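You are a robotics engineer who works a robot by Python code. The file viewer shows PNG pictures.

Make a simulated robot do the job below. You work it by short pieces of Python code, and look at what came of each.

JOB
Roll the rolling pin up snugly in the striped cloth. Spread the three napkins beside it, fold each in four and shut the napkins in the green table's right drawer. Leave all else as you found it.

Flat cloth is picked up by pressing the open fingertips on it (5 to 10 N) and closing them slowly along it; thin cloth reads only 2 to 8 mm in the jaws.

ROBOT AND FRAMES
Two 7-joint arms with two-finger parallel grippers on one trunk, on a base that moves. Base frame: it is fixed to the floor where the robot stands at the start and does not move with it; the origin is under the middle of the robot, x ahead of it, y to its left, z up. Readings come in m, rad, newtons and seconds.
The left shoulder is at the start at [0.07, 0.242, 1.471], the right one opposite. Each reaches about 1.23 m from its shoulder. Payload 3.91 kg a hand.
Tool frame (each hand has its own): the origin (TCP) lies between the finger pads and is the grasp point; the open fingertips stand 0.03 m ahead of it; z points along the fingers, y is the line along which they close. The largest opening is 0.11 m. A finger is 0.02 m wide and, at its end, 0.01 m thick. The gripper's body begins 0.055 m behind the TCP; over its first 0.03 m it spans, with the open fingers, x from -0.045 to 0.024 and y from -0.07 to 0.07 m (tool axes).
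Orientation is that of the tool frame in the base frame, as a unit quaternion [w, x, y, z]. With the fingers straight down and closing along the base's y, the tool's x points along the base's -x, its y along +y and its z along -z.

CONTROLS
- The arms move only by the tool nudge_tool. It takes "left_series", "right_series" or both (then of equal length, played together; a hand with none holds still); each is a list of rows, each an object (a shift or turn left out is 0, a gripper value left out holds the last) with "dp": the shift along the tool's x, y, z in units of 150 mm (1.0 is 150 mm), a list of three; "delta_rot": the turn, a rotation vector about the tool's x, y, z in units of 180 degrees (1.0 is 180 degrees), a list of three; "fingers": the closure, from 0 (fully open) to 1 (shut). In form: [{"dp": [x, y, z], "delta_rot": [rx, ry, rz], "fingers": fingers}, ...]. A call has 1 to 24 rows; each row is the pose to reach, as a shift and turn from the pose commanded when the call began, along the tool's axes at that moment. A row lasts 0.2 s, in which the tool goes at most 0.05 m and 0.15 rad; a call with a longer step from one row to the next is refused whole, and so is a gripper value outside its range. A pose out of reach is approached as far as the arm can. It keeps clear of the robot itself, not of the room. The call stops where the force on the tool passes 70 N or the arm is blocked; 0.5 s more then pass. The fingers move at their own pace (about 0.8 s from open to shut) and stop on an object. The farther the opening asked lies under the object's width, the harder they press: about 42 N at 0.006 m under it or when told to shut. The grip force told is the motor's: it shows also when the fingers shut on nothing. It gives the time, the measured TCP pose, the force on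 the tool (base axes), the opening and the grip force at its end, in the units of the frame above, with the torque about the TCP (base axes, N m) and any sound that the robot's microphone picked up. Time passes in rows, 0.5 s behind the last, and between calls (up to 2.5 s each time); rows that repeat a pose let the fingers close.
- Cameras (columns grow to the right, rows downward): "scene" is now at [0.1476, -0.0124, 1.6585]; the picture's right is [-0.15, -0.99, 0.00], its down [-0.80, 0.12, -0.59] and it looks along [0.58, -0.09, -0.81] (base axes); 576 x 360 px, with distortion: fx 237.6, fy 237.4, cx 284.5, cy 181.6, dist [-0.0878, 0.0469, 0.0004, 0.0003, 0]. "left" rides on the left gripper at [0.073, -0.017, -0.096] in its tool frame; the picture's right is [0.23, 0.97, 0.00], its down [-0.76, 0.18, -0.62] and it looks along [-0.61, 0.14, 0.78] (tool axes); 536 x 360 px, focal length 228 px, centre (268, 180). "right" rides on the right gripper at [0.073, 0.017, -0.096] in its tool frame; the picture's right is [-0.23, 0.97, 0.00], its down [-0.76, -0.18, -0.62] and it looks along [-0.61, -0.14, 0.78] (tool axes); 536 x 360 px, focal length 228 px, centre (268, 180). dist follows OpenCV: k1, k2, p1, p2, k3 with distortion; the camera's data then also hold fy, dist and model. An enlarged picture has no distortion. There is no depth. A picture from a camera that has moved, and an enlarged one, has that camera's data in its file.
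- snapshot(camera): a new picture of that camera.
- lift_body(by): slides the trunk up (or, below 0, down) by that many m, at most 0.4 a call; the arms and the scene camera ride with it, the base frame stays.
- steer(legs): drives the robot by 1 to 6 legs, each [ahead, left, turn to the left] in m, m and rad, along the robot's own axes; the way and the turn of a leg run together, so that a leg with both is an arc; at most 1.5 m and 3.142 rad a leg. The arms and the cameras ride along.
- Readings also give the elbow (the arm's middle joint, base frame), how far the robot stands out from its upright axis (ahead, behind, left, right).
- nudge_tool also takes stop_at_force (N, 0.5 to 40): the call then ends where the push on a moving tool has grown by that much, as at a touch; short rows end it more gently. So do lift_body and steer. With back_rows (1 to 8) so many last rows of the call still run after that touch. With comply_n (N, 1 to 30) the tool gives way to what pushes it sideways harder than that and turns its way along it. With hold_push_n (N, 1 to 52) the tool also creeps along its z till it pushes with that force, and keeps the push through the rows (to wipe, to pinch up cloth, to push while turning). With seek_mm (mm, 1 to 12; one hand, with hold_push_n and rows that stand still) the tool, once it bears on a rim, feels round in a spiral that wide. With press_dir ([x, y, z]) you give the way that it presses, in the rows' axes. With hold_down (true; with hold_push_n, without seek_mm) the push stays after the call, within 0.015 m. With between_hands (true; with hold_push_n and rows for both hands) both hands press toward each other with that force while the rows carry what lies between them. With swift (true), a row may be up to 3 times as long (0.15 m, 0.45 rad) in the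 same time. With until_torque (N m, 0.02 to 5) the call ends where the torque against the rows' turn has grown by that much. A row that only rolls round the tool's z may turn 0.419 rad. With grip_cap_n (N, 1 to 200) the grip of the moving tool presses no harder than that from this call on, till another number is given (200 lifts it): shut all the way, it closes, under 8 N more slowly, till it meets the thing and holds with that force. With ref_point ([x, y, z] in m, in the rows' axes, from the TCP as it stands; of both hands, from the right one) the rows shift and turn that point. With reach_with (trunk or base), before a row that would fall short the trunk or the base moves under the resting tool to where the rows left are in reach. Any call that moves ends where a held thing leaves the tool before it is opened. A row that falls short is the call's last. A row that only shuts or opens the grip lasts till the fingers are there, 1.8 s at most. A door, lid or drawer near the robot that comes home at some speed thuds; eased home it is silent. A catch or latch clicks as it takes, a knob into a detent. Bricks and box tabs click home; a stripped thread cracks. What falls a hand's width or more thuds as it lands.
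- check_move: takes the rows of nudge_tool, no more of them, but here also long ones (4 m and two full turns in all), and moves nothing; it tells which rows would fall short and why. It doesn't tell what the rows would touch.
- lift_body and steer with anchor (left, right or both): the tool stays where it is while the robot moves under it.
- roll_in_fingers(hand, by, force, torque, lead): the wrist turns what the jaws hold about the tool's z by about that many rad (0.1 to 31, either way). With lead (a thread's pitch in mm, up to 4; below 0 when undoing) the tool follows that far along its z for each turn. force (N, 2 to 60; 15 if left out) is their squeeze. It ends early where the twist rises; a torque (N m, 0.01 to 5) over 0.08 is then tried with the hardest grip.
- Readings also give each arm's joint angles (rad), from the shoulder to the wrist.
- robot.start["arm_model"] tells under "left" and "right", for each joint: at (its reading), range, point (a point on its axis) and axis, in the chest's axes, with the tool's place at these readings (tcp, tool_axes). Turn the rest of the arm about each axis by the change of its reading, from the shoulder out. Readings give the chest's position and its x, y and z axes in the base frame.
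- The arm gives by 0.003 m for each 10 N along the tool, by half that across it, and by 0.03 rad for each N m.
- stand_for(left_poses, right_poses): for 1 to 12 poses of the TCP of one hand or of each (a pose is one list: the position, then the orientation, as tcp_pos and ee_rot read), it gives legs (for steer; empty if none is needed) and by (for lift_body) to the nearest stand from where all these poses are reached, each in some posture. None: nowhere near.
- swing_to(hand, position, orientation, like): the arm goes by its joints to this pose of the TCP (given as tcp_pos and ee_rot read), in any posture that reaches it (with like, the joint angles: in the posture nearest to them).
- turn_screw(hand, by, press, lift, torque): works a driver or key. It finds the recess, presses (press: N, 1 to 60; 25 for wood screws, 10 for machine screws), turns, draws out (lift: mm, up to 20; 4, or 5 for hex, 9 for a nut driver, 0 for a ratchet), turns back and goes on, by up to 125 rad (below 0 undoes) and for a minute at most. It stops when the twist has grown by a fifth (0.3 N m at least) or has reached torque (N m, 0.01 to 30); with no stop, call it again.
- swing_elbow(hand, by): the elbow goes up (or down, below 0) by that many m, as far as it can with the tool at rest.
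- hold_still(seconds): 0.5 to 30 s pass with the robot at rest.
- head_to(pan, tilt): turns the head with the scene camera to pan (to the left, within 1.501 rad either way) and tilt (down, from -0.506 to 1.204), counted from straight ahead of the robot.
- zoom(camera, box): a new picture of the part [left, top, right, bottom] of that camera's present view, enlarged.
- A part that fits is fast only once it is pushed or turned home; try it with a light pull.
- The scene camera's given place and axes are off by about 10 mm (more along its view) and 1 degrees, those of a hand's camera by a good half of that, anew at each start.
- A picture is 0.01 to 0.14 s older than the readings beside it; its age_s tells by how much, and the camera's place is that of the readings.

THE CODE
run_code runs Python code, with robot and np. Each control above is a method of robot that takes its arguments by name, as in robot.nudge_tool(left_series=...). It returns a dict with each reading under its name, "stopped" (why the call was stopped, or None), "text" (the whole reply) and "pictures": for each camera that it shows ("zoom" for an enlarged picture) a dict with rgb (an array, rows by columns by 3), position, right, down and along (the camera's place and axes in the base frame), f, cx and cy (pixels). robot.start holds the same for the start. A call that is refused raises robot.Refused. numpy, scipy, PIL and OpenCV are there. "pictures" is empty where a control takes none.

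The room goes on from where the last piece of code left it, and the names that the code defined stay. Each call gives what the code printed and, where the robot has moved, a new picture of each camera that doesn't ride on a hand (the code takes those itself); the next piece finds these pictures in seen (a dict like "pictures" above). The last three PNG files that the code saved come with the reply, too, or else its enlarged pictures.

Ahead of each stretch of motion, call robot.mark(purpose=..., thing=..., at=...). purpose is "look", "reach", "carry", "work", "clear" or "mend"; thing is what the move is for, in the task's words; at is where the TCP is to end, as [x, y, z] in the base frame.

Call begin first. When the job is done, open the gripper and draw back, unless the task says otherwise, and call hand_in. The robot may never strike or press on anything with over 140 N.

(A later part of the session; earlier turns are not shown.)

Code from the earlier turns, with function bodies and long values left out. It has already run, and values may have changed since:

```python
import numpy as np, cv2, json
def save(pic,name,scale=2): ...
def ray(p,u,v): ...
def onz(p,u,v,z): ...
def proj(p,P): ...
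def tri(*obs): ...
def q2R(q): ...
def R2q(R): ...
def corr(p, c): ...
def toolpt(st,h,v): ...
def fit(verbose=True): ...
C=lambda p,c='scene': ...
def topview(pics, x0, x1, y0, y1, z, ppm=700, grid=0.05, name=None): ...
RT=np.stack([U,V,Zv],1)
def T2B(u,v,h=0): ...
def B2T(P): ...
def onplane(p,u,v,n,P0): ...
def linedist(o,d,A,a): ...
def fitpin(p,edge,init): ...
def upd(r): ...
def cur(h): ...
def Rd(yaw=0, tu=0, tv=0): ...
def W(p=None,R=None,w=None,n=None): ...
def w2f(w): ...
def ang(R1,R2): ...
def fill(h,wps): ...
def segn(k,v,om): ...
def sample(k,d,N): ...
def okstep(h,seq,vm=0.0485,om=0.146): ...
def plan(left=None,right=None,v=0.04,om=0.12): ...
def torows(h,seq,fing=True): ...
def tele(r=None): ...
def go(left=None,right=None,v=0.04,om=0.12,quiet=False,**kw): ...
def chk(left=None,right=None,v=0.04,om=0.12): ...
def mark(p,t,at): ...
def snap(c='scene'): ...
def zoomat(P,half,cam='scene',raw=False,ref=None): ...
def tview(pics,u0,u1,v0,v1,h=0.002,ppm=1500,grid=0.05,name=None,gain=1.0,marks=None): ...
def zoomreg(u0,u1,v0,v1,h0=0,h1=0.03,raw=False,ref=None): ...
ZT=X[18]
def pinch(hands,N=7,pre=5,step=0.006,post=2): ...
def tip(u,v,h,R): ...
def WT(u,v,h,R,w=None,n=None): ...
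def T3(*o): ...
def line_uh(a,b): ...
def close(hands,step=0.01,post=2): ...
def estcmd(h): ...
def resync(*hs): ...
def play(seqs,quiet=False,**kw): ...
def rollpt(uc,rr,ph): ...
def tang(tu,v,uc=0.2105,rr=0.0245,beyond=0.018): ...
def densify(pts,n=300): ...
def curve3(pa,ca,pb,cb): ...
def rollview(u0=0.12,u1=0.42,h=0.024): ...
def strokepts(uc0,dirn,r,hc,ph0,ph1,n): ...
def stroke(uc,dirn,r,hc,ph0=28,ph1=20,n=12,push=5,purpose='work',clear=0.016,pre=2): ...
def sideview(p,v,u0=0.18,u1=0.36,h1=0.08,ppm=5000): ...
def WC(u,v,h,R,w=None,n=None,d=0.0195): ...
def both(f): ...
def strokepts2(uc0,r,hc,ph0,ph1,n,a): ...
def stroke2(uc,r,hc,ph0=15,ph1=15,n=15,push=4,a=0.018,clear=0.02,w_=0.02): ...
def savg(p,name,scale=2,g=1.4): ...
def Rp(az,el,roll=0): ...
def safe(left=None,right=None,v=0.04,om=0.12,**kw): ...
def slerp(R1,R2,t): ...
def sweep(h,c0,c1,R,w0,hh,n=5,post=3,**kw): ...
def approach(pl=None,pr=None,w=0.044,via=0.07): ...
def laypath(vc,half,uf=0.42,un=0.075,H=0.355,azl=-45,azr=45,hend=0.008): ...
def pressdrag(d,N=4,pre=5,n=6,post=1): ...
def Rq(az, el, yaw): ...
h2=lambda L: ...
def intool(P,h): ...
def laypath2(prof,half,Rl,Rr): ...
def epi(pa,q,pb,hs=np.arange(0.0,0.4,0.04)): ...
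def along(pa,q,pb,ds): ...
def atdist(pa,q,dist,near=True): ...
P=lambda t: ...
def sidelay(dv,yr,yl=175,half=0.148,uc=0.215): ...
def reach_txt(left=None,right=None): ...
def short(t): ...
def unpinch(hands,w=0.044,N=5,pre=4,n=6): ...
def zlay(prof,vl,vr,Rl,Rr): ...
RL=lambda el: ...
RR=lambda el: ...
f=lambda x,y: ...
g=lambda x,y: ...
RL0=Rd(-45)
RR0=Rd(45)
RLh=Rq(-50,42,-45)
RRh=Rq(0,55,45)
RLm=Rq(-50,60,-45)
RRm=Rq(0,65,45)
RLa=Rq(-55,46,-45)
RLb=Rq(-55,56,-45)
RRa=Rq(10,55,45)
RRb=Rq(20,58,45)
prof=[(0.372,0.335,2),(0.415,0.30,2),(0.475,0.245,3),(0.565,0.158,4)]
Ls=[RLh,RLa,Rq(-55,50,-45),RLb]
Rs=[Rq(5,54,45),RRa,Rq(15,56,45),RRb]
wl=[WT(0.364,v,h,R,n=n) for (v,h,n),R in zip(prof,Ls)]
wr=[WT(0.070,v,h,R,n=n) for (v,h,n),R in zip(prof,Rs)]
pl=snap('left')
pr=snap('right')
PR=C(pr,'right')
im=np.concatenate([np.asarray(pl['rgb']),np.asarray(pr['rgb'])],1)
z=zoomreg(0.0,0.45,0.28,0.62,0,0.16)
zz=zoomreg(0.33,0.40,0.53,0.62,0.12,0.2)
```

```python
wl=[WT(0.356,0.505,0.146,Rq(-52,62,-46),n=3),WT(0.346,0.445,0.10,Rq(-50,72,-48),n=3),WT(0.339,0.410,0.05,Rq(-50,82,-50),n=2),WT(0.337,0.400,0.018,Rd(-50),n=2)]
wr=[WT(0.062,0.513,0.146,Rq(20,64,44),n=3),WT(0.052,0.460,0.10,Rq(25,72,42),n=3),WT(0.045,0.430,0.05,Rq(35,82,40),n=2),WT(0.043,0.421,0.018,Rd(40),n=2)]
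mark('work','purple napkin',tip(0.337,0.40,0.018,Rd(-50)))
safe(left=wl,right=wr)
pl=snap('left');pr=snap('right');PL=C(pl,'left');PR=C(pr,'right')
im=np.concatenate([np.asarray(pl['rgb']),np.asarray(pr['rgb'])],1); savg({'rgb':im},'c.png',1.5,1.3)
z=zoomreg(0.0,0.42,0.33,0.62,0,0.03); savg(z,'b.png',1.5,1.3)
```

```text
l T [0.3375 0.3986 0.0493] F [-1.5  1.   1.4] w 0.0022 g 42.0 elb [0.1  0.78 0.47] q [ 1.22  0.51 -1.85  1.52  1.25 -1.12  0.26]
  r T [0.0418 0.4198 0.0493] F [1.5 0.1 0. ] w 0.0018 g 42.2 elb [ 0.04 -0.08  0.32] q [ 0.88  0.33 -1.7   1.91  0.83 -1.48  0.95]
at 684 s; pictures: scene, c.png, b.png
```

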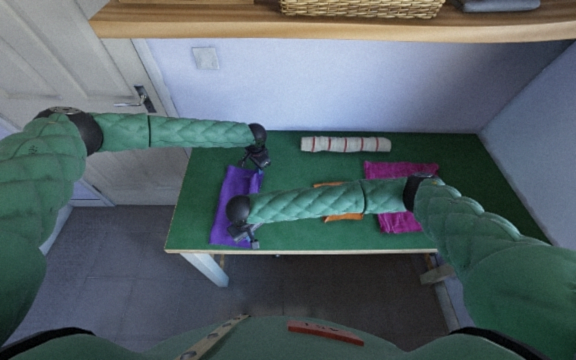

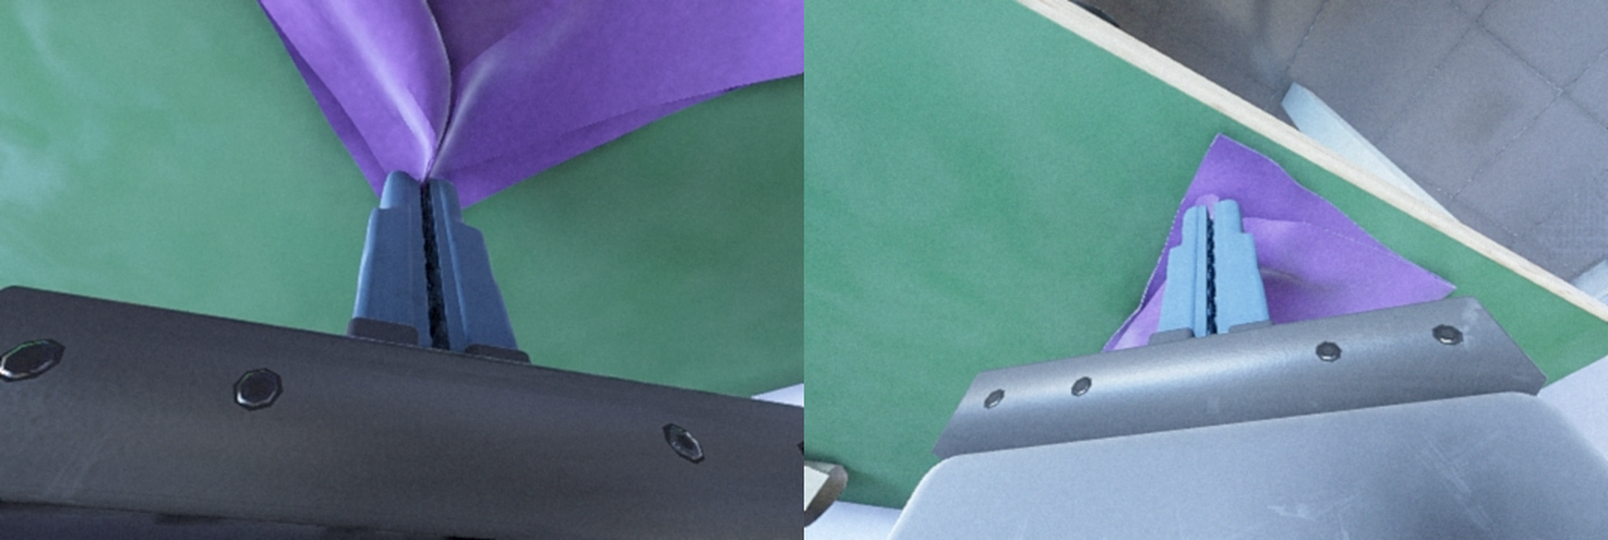

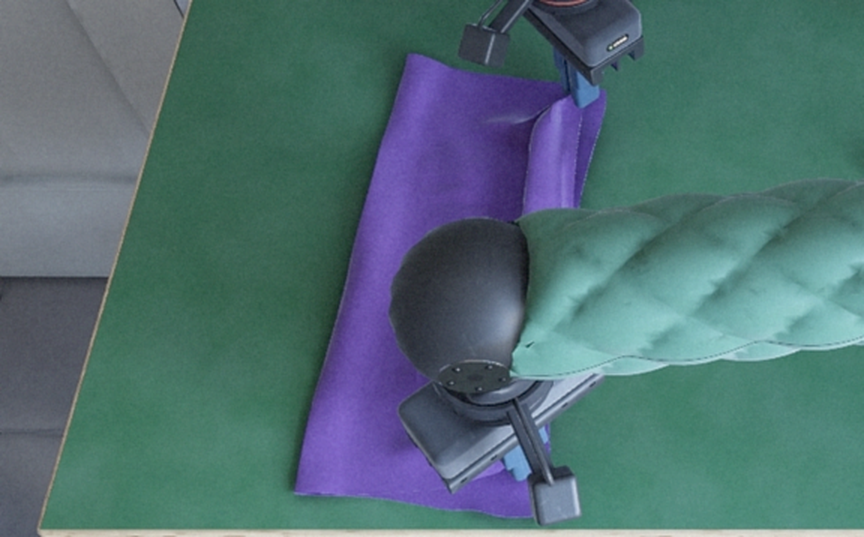

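```python
mark('work','purple napkin',tip(0.336,0.398,0.004,Rd(-50)))
go(left=[WT(0.336,0.398,0.006,Rd(-50),n=2)],right=[WT(0.041,0.420,0.006,Rd(40),n=2)],quiet=True)
unpinch(['left','right'],w=0.046,N=4,pre=3)
pl=snap('left');pr=snap('right');PL=C(pl,'left');PR=C(pr,'right')
im=np.concatenate([np.asarray(pl['rgb']),np.asarray(pr['rgb'])],1); savg({'rgb':im},'c.png',1.5,1.3)
z=zoomreg(0.0,0.42,0.33,0.62,0,0.03); savg(z,'b.png',1.5,1.3)
tview([z],0.2,0.42,0.33,0.62,h=0.005,ppm=3000,grid=0.02,name='a.png',gain=1.4)
```

```text
l T [0.3359 0.3987 0.0337] F [-0.2  0.7  1.4] w 0.0454 g 0.0 elb [0.1  0.78 0.46] q [ 1.2   0.51 -1.84  1.5   1.23 -1.1   0.26]
  r T [0.0408 0.4207 0.0331] F [-0.5  1.1  3.5] w 0.0457 g 0.0 elb [ 0.04 -0.07  0.31] q [ 0.88  0.33 -1.72  1.88  0.82 -1.45  0.95]
at 687 s; pictures: scene, c.png, b.png, a.png
```

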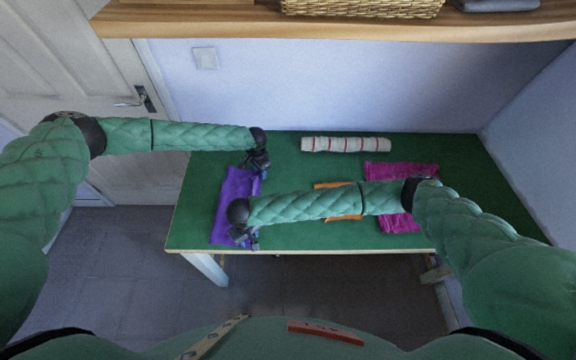

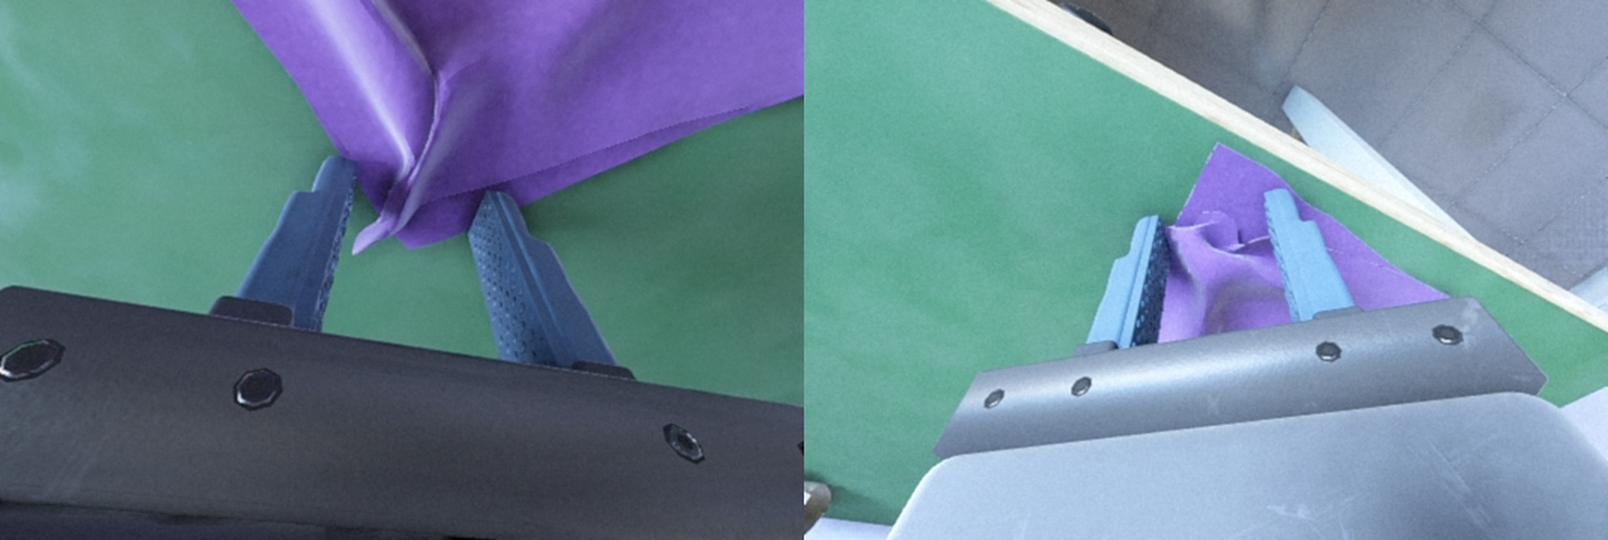

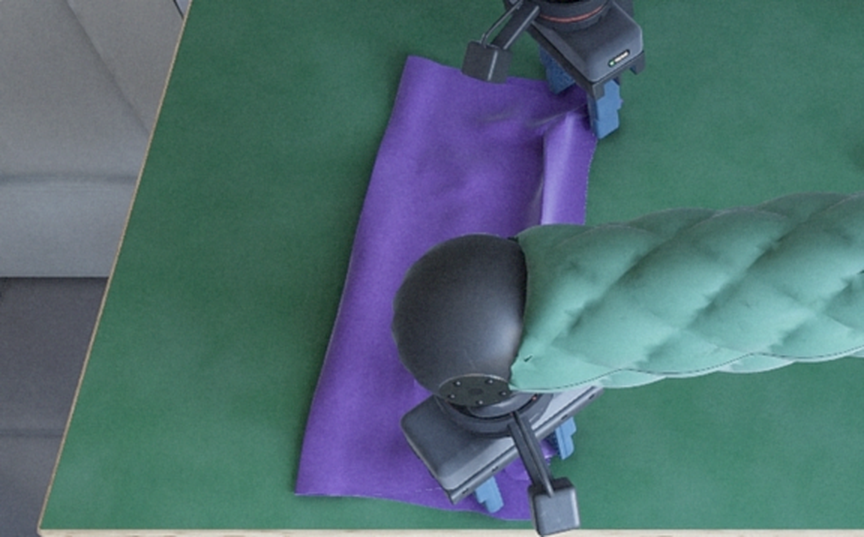

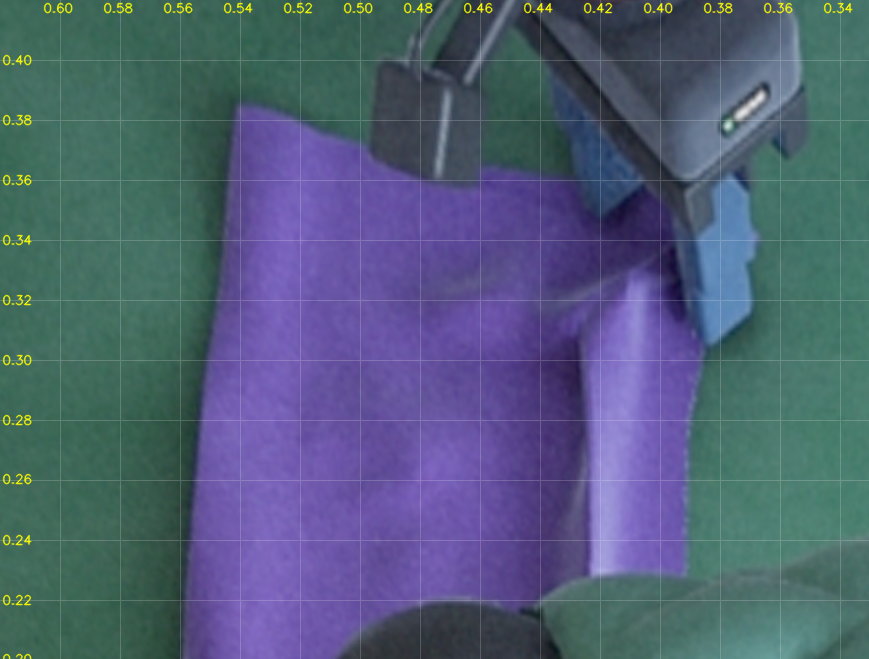

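```python
RLt=Rd(-6);RRc=Rd(-45)
wl=[WT(0.336,0.40,0.045,Rd(-50),n=2),WT(0.352,0.48,0.06,Rd(-25),w=0.036,n=4),WT(0.362,0.531,0.045,RLt,w=0.034,n=4),WT(0.362,0.531,0.028,RLt,w=0.034,n=3)]
wr=[WT(0.043,0.42,0.045,Rd(40),n=2),WT(0.12,0.39,0.08,Rd(12),w=0.05,n=4),WT(0.22,0.365,0.085,Rd(-18),w=0.056,n=4),WT(0.285,0.355,0.075,Rd(-40),w=0.056,n=3)]
mark('reach','purple napkin',tip(0.362,0.531,0.028,RLt))
safe(left=wl,right=wr)
pl=snap('left');pr=snap('right');PL=C(pl,'left');PR=C(pr,'right')
im=np.concatenate([np.asarray(pl['rgb']),np.asarray(pr['rgb'])],1); savg({'rgb':im},'c.png',1.5,1.3)
z=zoomreg(0.0,0.42,0.33,0.62,0,0.03); savg(z,'b.png',1.5,1.3)
tview([PL],0.29,0.42,0.46,0.60,h=0.008,ppm=4000,grid=0.02,name='a.png',gain=1.4,marks=[(0.362,0.531)])
```

```text
l T [0.3618 0.5302 0.0595] F [-0.1  1.   1.4] w 0.0346 g 0.0 elb [0.05 0.87 0.48] q [ 1.18  0.69 -1.76  1.52  1.26 -1.13  0.82]
  r T [0.2855 0.3544 0.1045] F [ 0.3 -0.2  0.2] w 0.054 g 0.0 elb [ 0.04 -0.09  0.32] q [ 0.86  0.36 -1.3   1.61  0.9  -1.57  1.84]
at 691 s; pictures: scene, c.png, b.png, a.png
```

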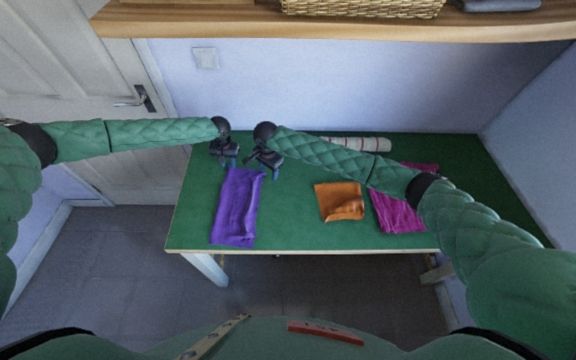

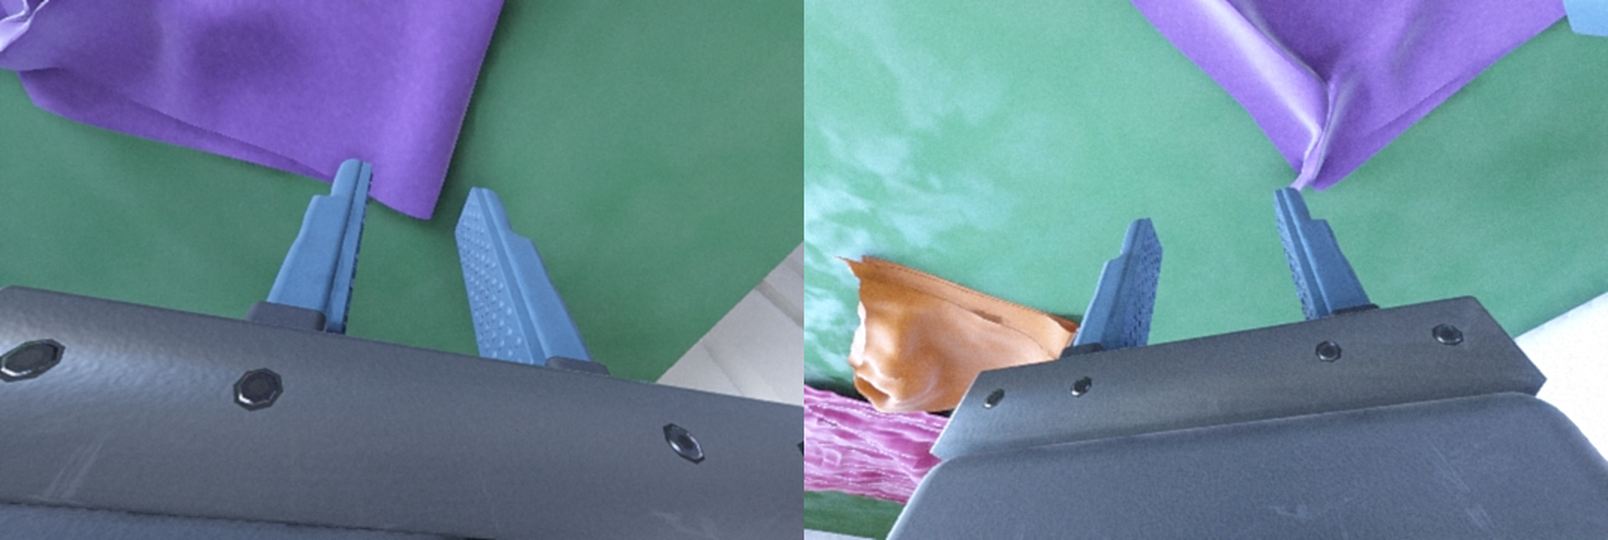

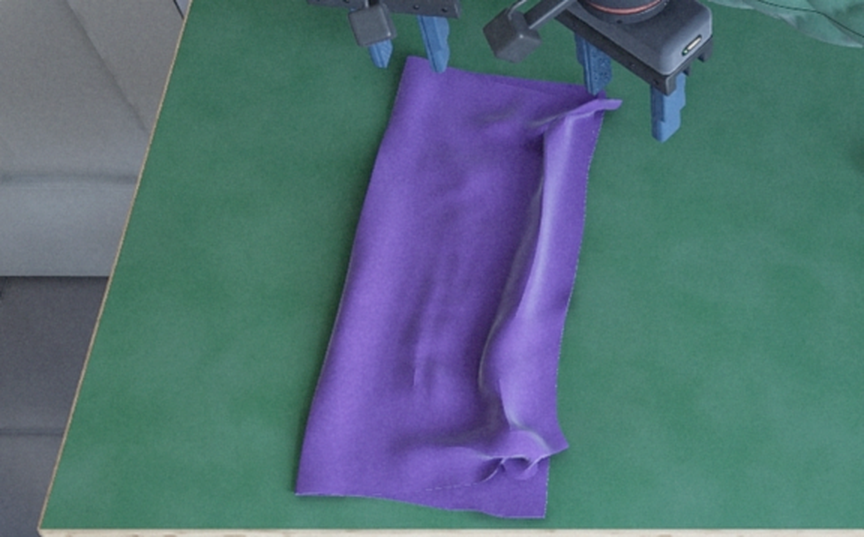

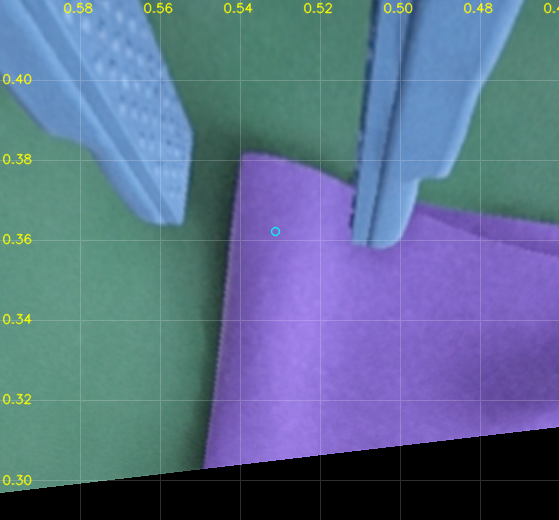

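```python
tview([PR],0.27,0.40,0.34,0.47,h=0.004,ppm=4000,grid=0.02,name='a.png',gain=1.4,marks=[(0.335,0.402)])
print('top corner',T3((z,*f(621,103)),(PR,*g(1296,188))))
mark('reach','purple napkin',tip(0.359,0.53,0.004,RLt))
go(left=[WT(0.359,0.530,0.005,RLt,n=3)],quiet=True)
mark('work','purple napkin',tip(0.359,0.53,0.003,RLt))
pinch(['left'],N=5,pre=3)
pl=snap('left');PL=C(pl,'left');savg(pl,'c.png',1.5,1.3)
```

```text
top corner (array([ 0.3448,  0.3693, -0.0064]), [0.0019, 0.0019])
  l T [0.3598 0.5287 0.036 ] F [ 1.  -1.2  5.1] w 0.0047 g 8.2 elb [0.05 0.86 0.47] q [ 1.16  0.67 -1.77  1.48  1.25 -1.1   0.82]
  r T [0.2854 0.3543 0.1046] F [ 0.2 -0.   0.4] w 0.054 g 0.0 elb [ 0.04 -0.09  0.32] q [ 0.86  0.36 -1.3   1.61  0.9  -1.57  1.84]
at 700 s; pictures: scene, a.png, c.png
```

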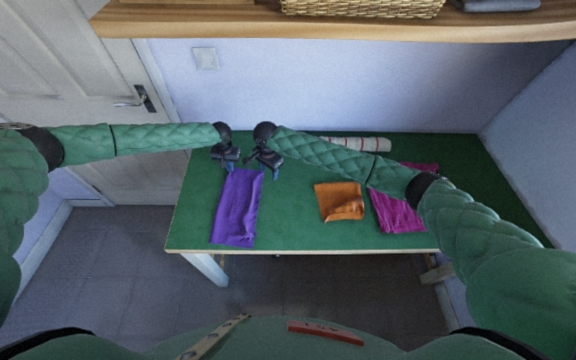

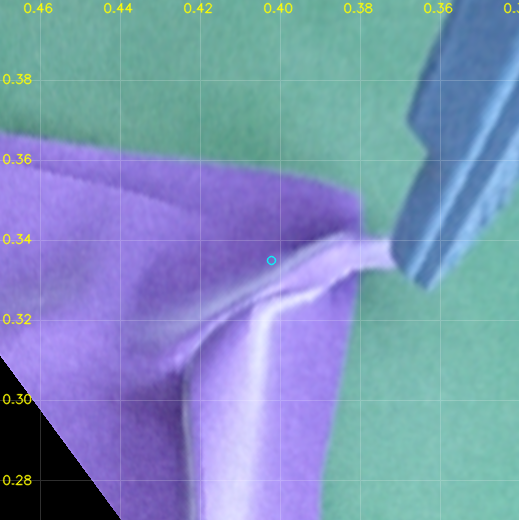

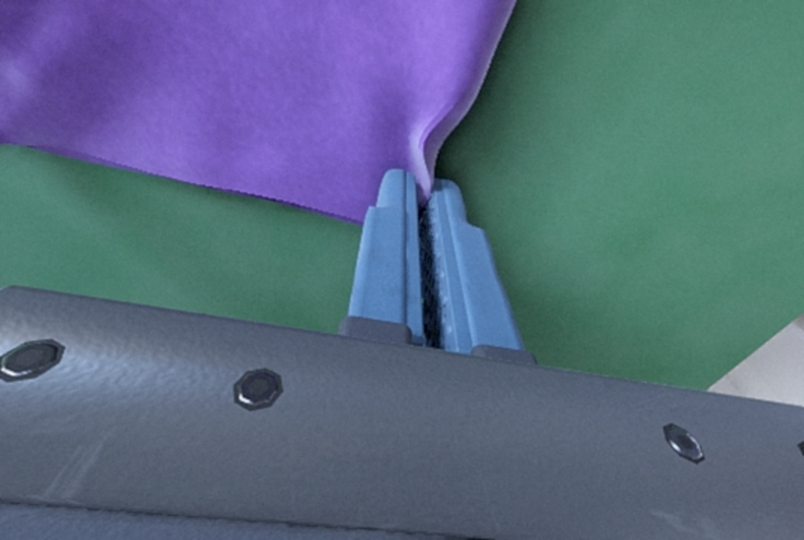

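```python
RLo=Rq(-70,58,-8);RRc=Rd(-42)
wl=[WT(0.36,0.529,0.011,Rq(-70,74,-7),n=3),WT(0.36,0.529,0.014,RLo,n=3),WT(0.36,0.529,0.014,RLo,n=2)]
wr=[WT(0.31,0.375,0.065,RRc,w=0.056,n=3),WT(0.333,0.399,0.036,RRc,n=3),WT(0.333,0.399,0.006,RRc,n=2)]
mark('reach','purple napkin',tip(0.333,0.399,0.005,RRc))
safe(left=wl,right=wr)
mark('work','purple napkin',tip(0.333,0.399,0.002,RRc))
pinch(['right'],N=7,pre=4)
pl=snap('left');pr=snap('right');PL=C(pl,'left');PR=C(pr,'right')
im=np.concatenate([np.asarray(pl['rgb']),np.asarray(pr['rgb'])],1); savg({'rgb':im},'c.png',1.5,1.3)
z=zoomreg(0.0,0.42,0.33,0.62,0,0.03); savg(z,'b.png',1.5,1.3)
```

```text
l T [0.3534 0.5444 0.0398] F [-0.3  0.8  1.8] w 0.0022 g 42.1 elb [-0.03  0.93  0.44] q [ 0.99  0.84 -1.58  1.54  1.52 -0.64  0.43]
  r T [0.3327 0.3983 0.0363] F [ 0.1 -0.   0.1] w 0.054 g 0.0 elb [ 0.05 -0.02  0.31] q [ 0.85  0.22 -1.31  1.34  0.87 -1.47  1.79]
  l T [0.3535 0.5438 0.0397] F [-0.6 -1.   1.7] w 0.0022 g 41.9 elb [-0.03  0.93  0.44] q [ 0.99  0.84 -1.58  1.54  1.52 -0.64  0.43]
  r T [0.3332 0.3985 0.0324] F [-0.1  2.3  6.4] w 0.0022 g 41.6 elb [ 0.05 -0.02  0.3 ] q [ 0.84  0.22 -1.31  1.33  0.86 -1.46  1.78]
at 709 s; pictures: scene, c.png, b.png
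```

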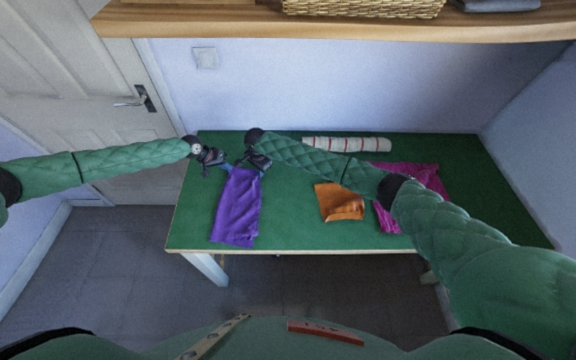

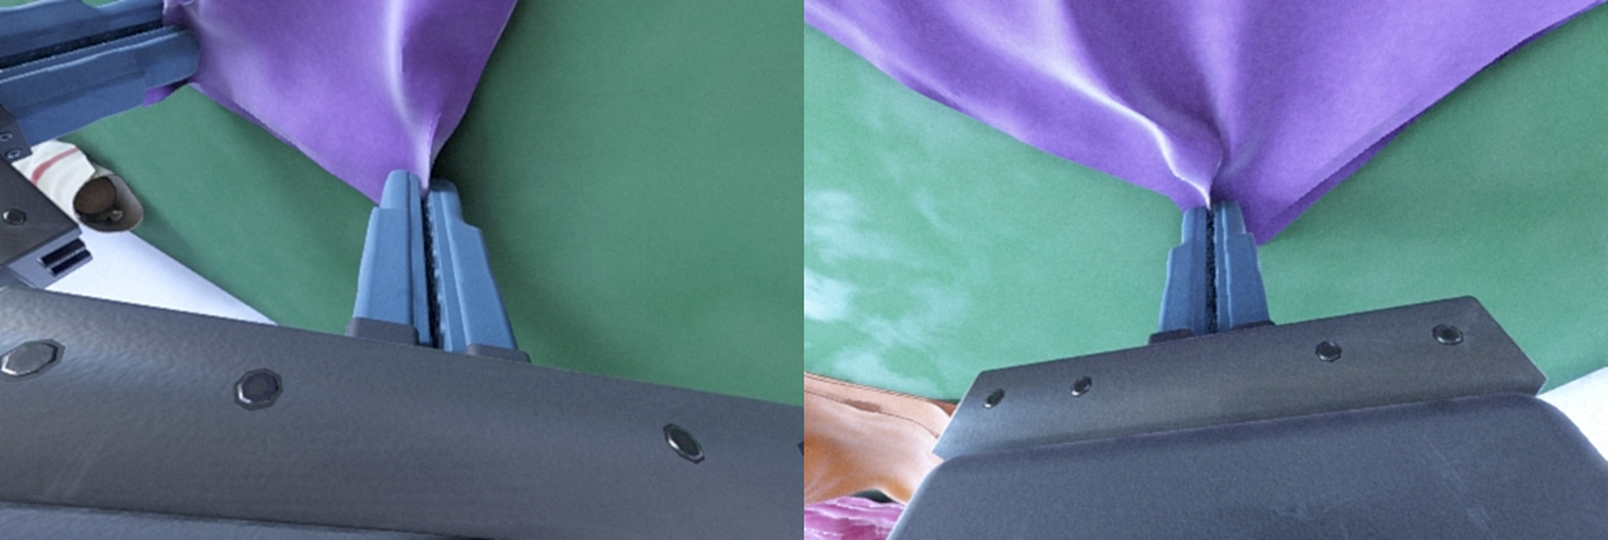

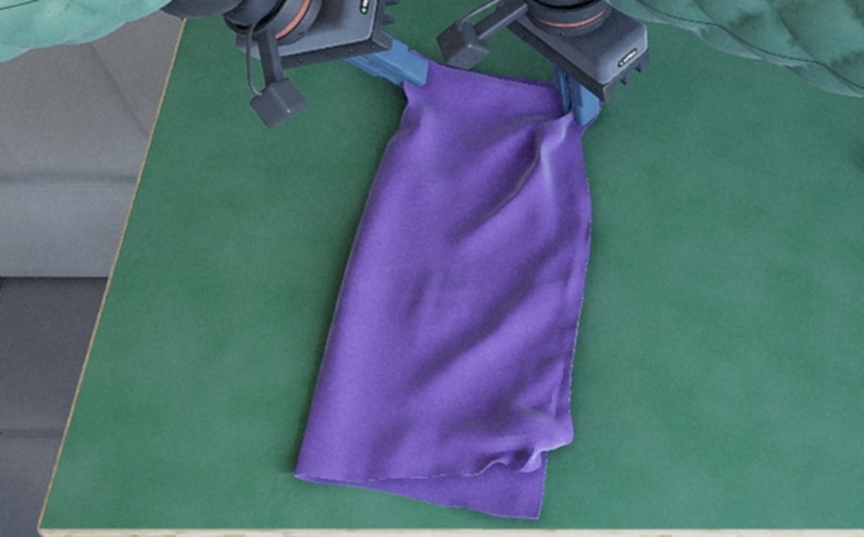

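```python
RLh=Rq(-55,52,-8);RRh=Rq(35,55,-38)
for R,nm in((RLh,'l'),(RRh,'r')): print(nm,'cam rel tip',np.round(RT.T@R@np.array([0.073,0.017*(1 if nm=='r' else -1),-0.126]),3))
wl=[WT(0.354,0.527,0.045,RLo,n=2),WT(0.315,0.49,0.18,Rq(-62,55,-8),n=4),WT(0.312,0.42,0.31,RLh,n=4),WT(0.32,0.372,0.352,RLh,n=3)]
wr=[WT(0.33,0.399,0.035,Rq(35,85,-42),n=2),WT(0.30,0.362,0.17,Rq(35,68,-40),n=4),WT(0.305,0.291,0.303,RRh,n=4),WT(0.316,0.243,0.346,RRh,n=3)]
mark('work','purple napkin',tip(0.32,0.372,0.352,RLh))
safe(left=wl,right=wr)
pl=snap('left');pr=snap('right');PL=C(pl,'left');PR=C(pr,'right')
im=np.concatenate([np.asarray(pl['rgb']),np.asarray(pr['rgb'])],1); savg({'rgb':im},'c.png',1.5,1.3)
z=zoomreg(0.25,0.38,0.18,0.44,0,0.37); savg(z,'b.png',1.5,1.3)
```

```text
l cam rel tip [-0.115  0.05   0.076]
r cam rel tip [-0.106  0.017  0.1  ]
  l T [0.3082 0.385  0.3742] F [-0.5  0.6  1.9] w 0.0022 g 42.3 elb [0.02 0.93 0.54] q [ 1.27  0.85 -1.46  2.07  1.13 -0.92  1.14]
  r T [0.3014 0.2354 0.3703] F [-0.1  0.1  0. ] w 0.0022 g 42.3 elb [-0.   -0.27  0.41] q [ 0.92  0.72 -1.05  2.11  0.84 -1.34  1.86]
at 713 s; pictures: scene, c.png, b.png
```

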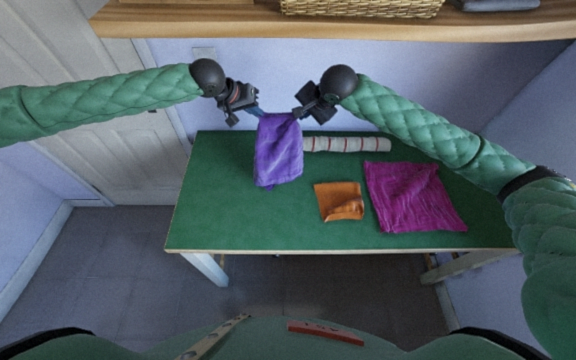

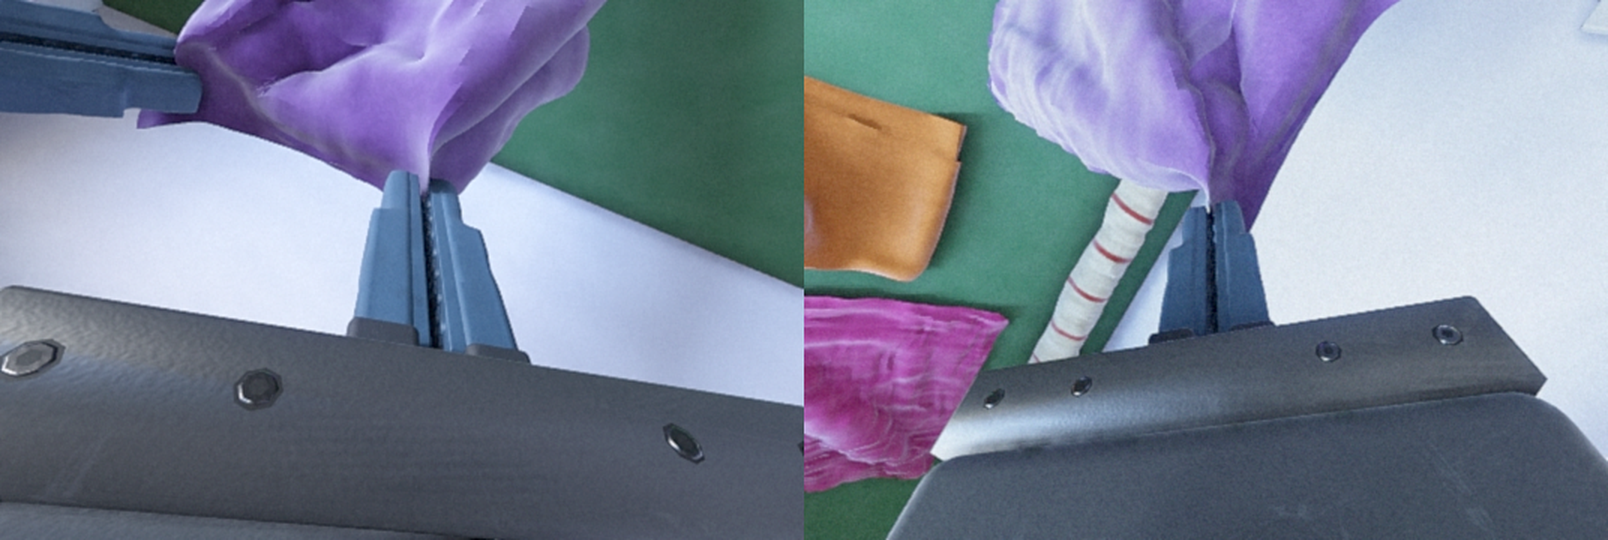

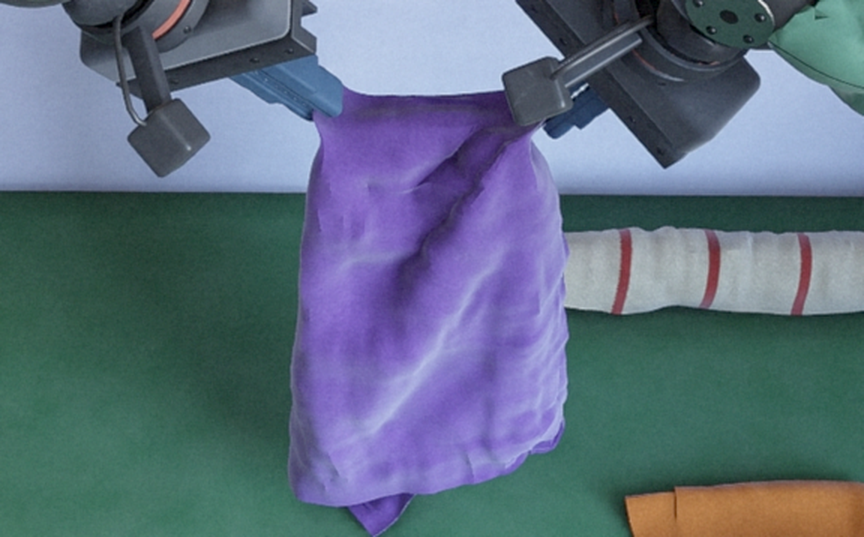

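```python
z=zoomreg(0.18,0.40,0.18,0.44,0,0.12); savg(z,'b.png',1.5,1.5)
savg(pl,'a.png',2,1.3);savg(pr,'c.png',2,1.3)
```

```text
at 714 s; pictures: b.png, a.png, c.png
```

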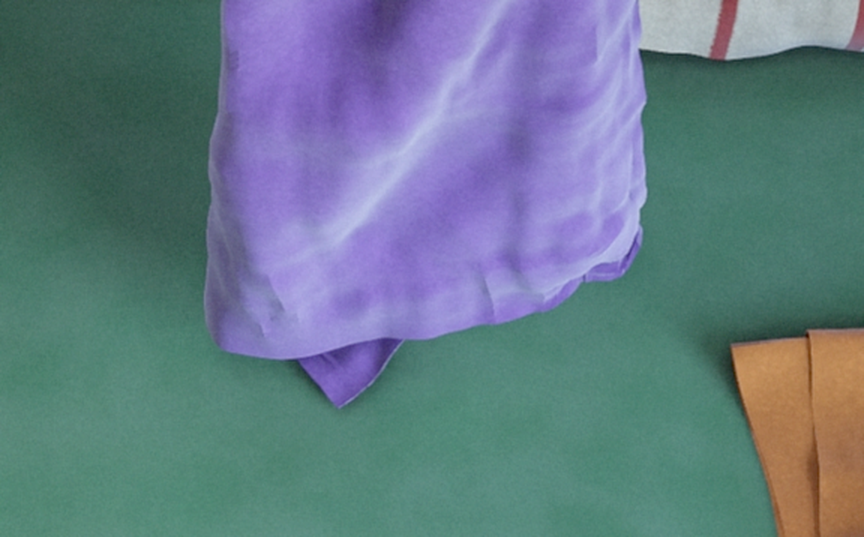

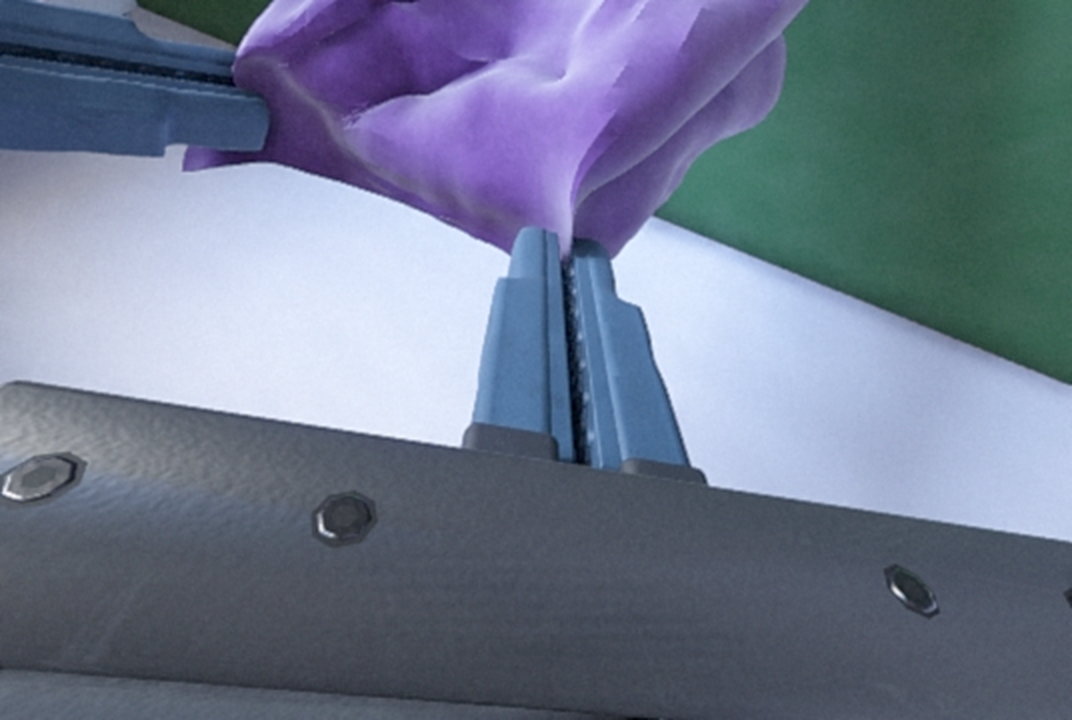

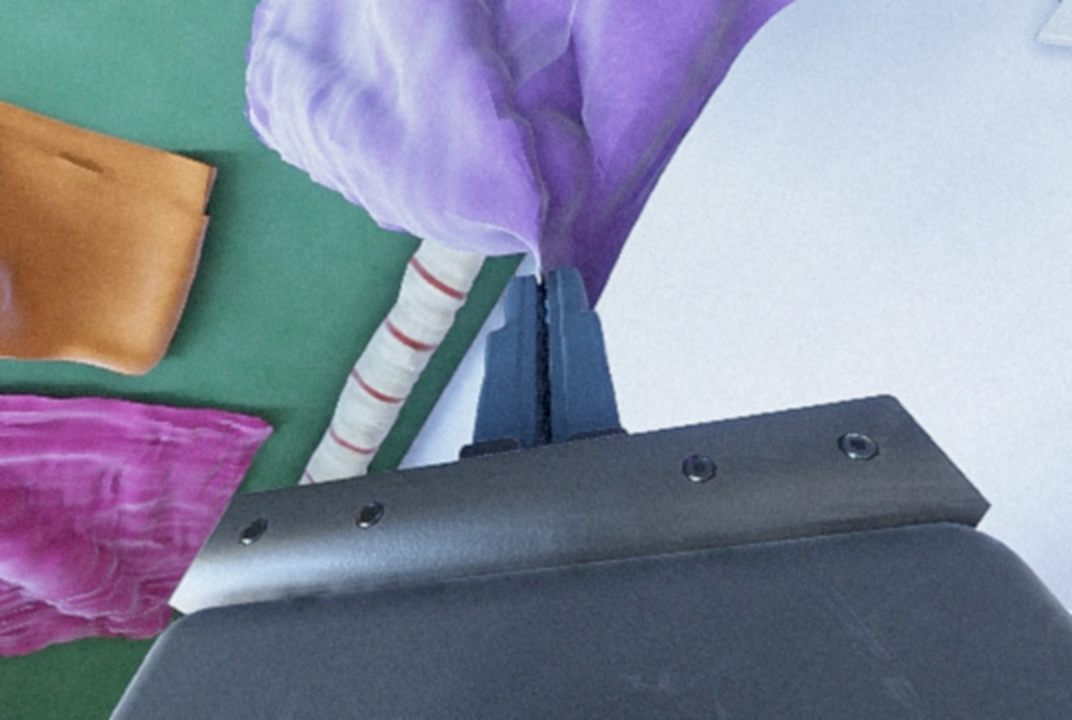

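```python
def onu(p,x,y,u):
    o,d=ray(p,x,y);o=B2T(o);d=RT.T@d;return np.round(o+d*(u-o[0])/d[0],3)
for nm,xy in [('rear corner',(338,407)),('front L',(222,350)),('front mid',(440,335)),('front R',(635,255))]:
    print(nm,'on table',np.round(B2T(onz(z,*f(*xy),ZT+0.003)),3),'u=.30',onu(z,*f(*xy),0.30),'u=.27',onu(z,*f(*xy),0.27),'u=.24',onu(z,*f(*xy),0.24))
print(B2T(z['position']))
print('tab',np.round(B2T(onz(PL,185/2,170/2,ZT+0.34)),3),np.round(B2T(onz(PL,185/2,170/2,ZT+0.36)),3))
```

```text
rear corner on table [0.248 0.356 0.003] u=.30 [ 0.3    0.361 -0.082] u=.27 [ 0.27   0.358 -0.033] u=.24 [0.24  0.355 0.016]
front L on table [0.28  0.413 0.003] u=.30 [ 0.3    0.417 -0.028] u=.27 [0.27  0.411 0.018] u=.24 [0.24  0.405 0.065]
front mid on table [0.289 0.308 0.003] u=.30 [ 0.3    0.308 -0.013] u=.27 [0.27  0.307 0.032] u=.24 [0.24  0.307 0.077]
front R on table [0.338 0.21  0.003] u=.30 [0.3   0.216 0.056] u=.27 [0.27  0.221 0.097] u=.24 [0.24  0.225 0.139]
[-0.2661  0.3038  0.8412]
tab [0.4   0.106 0.34 ] [0.357 0.18  0.36 ]
at 714 s; pictures: none, as the robot has not moved
```

```python
wl=[WT(0.245,0.36,0.368,Rq(-42,54,22),n=5),WT(0.15,0.30,0.368,Rq(-25,56,58),n=6)]
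wr=[WT(0.315,0.255,0.352,Rq(50,52,2),n=5),WT(0.277,0.28,0.355,Rq(65,48,45),n=6)]
chk(wl,wr)
mark('mend','purple napkin',tip(0.15,0.30,0.368,Rq(-25,56,58)))
safe(left=wl,right=wr)
pl=snap('left');pr=snap('right');PL=C(pl,'left');PR=C(pr,'right')
im=np.concatenate([np.asarray(pl['rgb']),np.asarray(pr['rgb'])],1); savg({'rgb':im},'c.png',1.5,1.3)
z=zoomreg(0.08,0.38,0.18,0.44,0,0.37); savg(z,'b.png',1.5,1.3)
```

```text
12 rows; every row is in reach
  l T [0.1346 0.307  0.3919] F [0.6 0.1 0.8] w 0.0022 g 42.0 elb [0.06 0.84 0.46] q [ 1.11  0.63 -1.36  2.42  0.69 -1.6   2.65]
  r T [0.2683 0.2605 0.3776] F [-1.4  0.2  0.1] w 0.0022 g 41.7 elb [-0.01 -0.3   0.47] q [ 1.05  0.81 -1.22  2.11  1.19 -0.98  0.43]
at 719 s; pictures: scene, c.png, b.png
```

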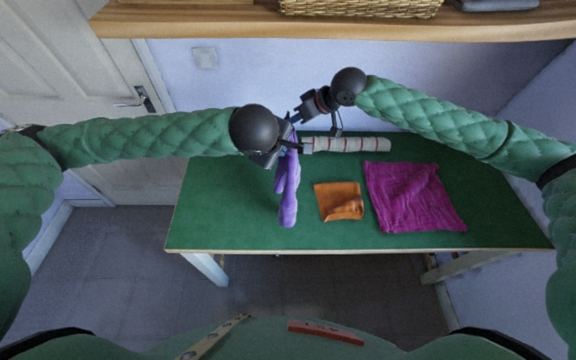

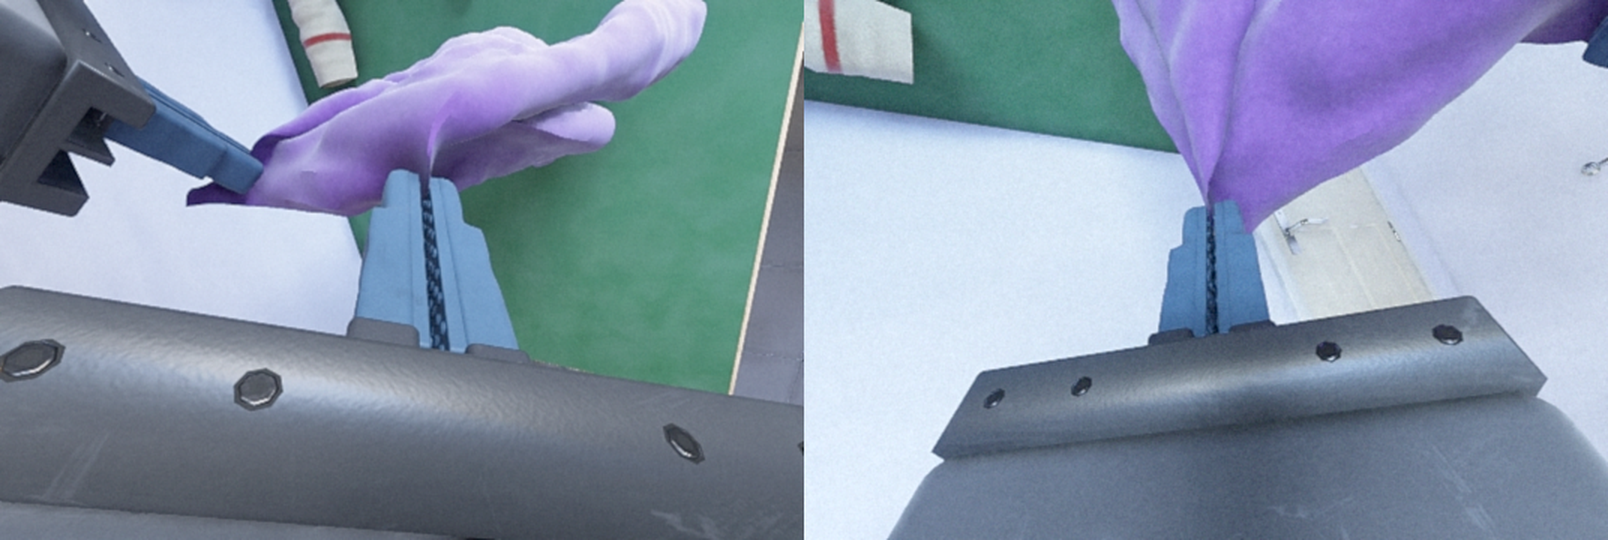

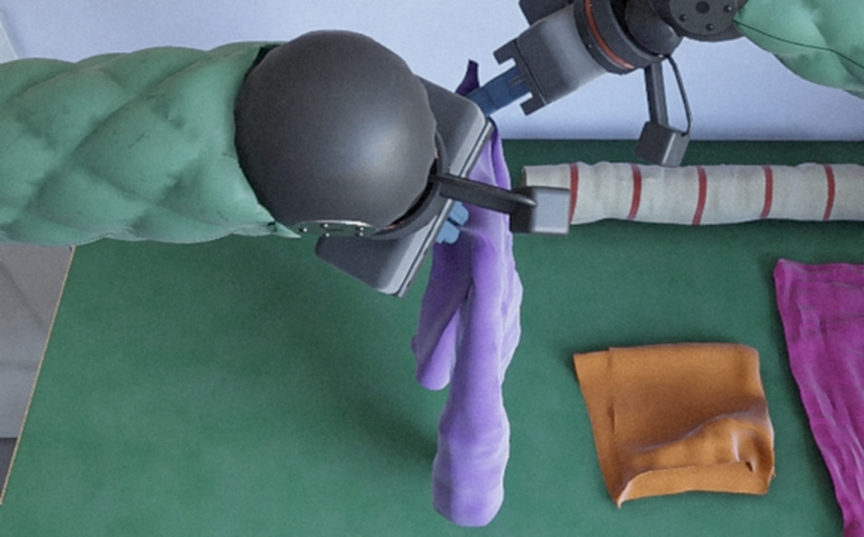

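```python
print('lobe',T3((z,*f(432,389)),(PL,*f(614,125))))
print('tube bottom',T3((z,*f(470,526)),(PL,*f(700,5))))
zl=robot.zoom(camera='left',box=[100,0,500,200])['pictures']['zoom'];save(zl,'a.png',1.8)
z2=zoomreg(0.06,0.30,0.24,0.38,0,0.2); savg(z2,'b.png',1.5,1.1)
```

```text
lobe (array([0.1066, 0.3112, 0.2245]), [0.001, 0.001])
tube bottom (array([0.0702, 0.2695, 0.0483]), [0.01, 0.01])
at 719 s; pictures: a.png, b.png
```

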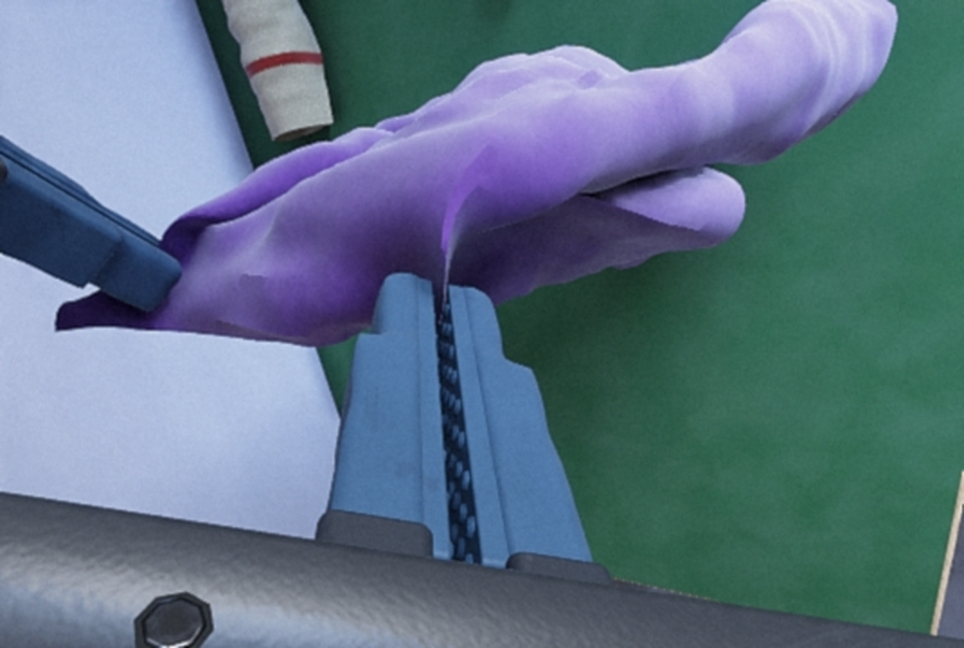

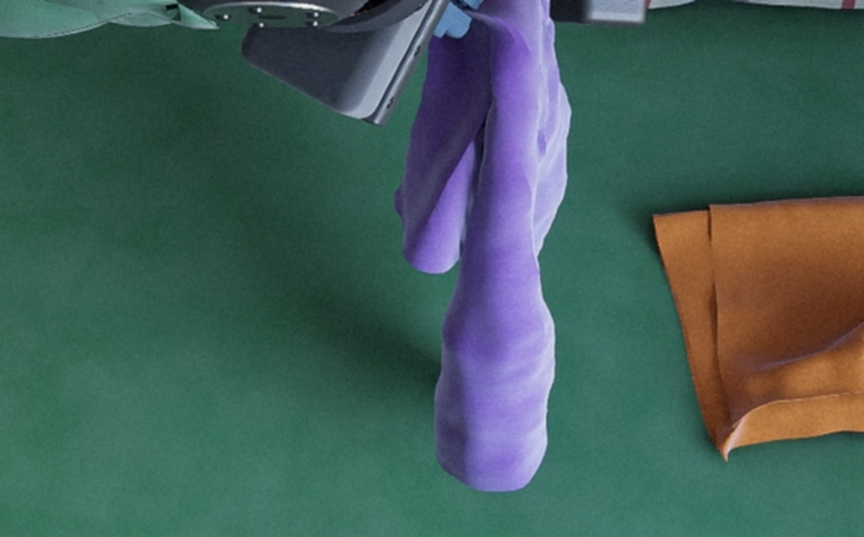

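```python
wl=[WT(0.14,0.40,0.29,Rq(-25,58,52),n=4),WT(0.125,0.53,0.165,Rq(-25,60,45),n=5),WT(0.18,0.545,0.10,Rq(-25,60,40),n=3),WT(0.29,0.52,0.025,Rq(-30,62,35),n=4)]
wr=[WT(0.267,0.38,0.285,Rq(65,50,45),n=4),WT(0.252,0.51,0.17,Rq(68,52,45),n=5),WT(0.306,0.52,0.11,Rq(68,52,45),n=3),WT(0.412,0.485,0.045,Rq(65,52,45),n=4)]
mark('mend','purple napkin',tip(0.29,0.52,0.025,Rq(-30,62,35)))
safe(left=wl,right=wr)
pl=snap('left');pr=snap('right');PL=C(pl,'left');PR=C(pr,'right')
im=np.concatenate([np.asarray(pl['rgb']),np.asarray(pr['rgb'])],1); savg({'rgb':im},'c.png',1.5,1.3)
z=zoomreg(0.0,0.45,0.25,0.65,0,0.05); savg(z,'b.png',1.5,1.3)
```

```text
l T [0.2783 0.5329 0.0516] F [1.5 0.4 1.9] w 0.0022 g 42.1 elb [-0.06  0.95  0.44] q [ 0.95  0.91 -1.63  1.84  0.64 -0.77  1.9 ]
  r T [0.4047 0.4685 0.0663] F [-2.6  0.5 -0.4] w 0.0022 g 42.1 elb [ 0.07 -0.04  0.34] q [ 0.93  0.27 -1.42  1.31  1.05 -0.72  0.22]
at 723 s; pictures: scene, c.png, b.png
```

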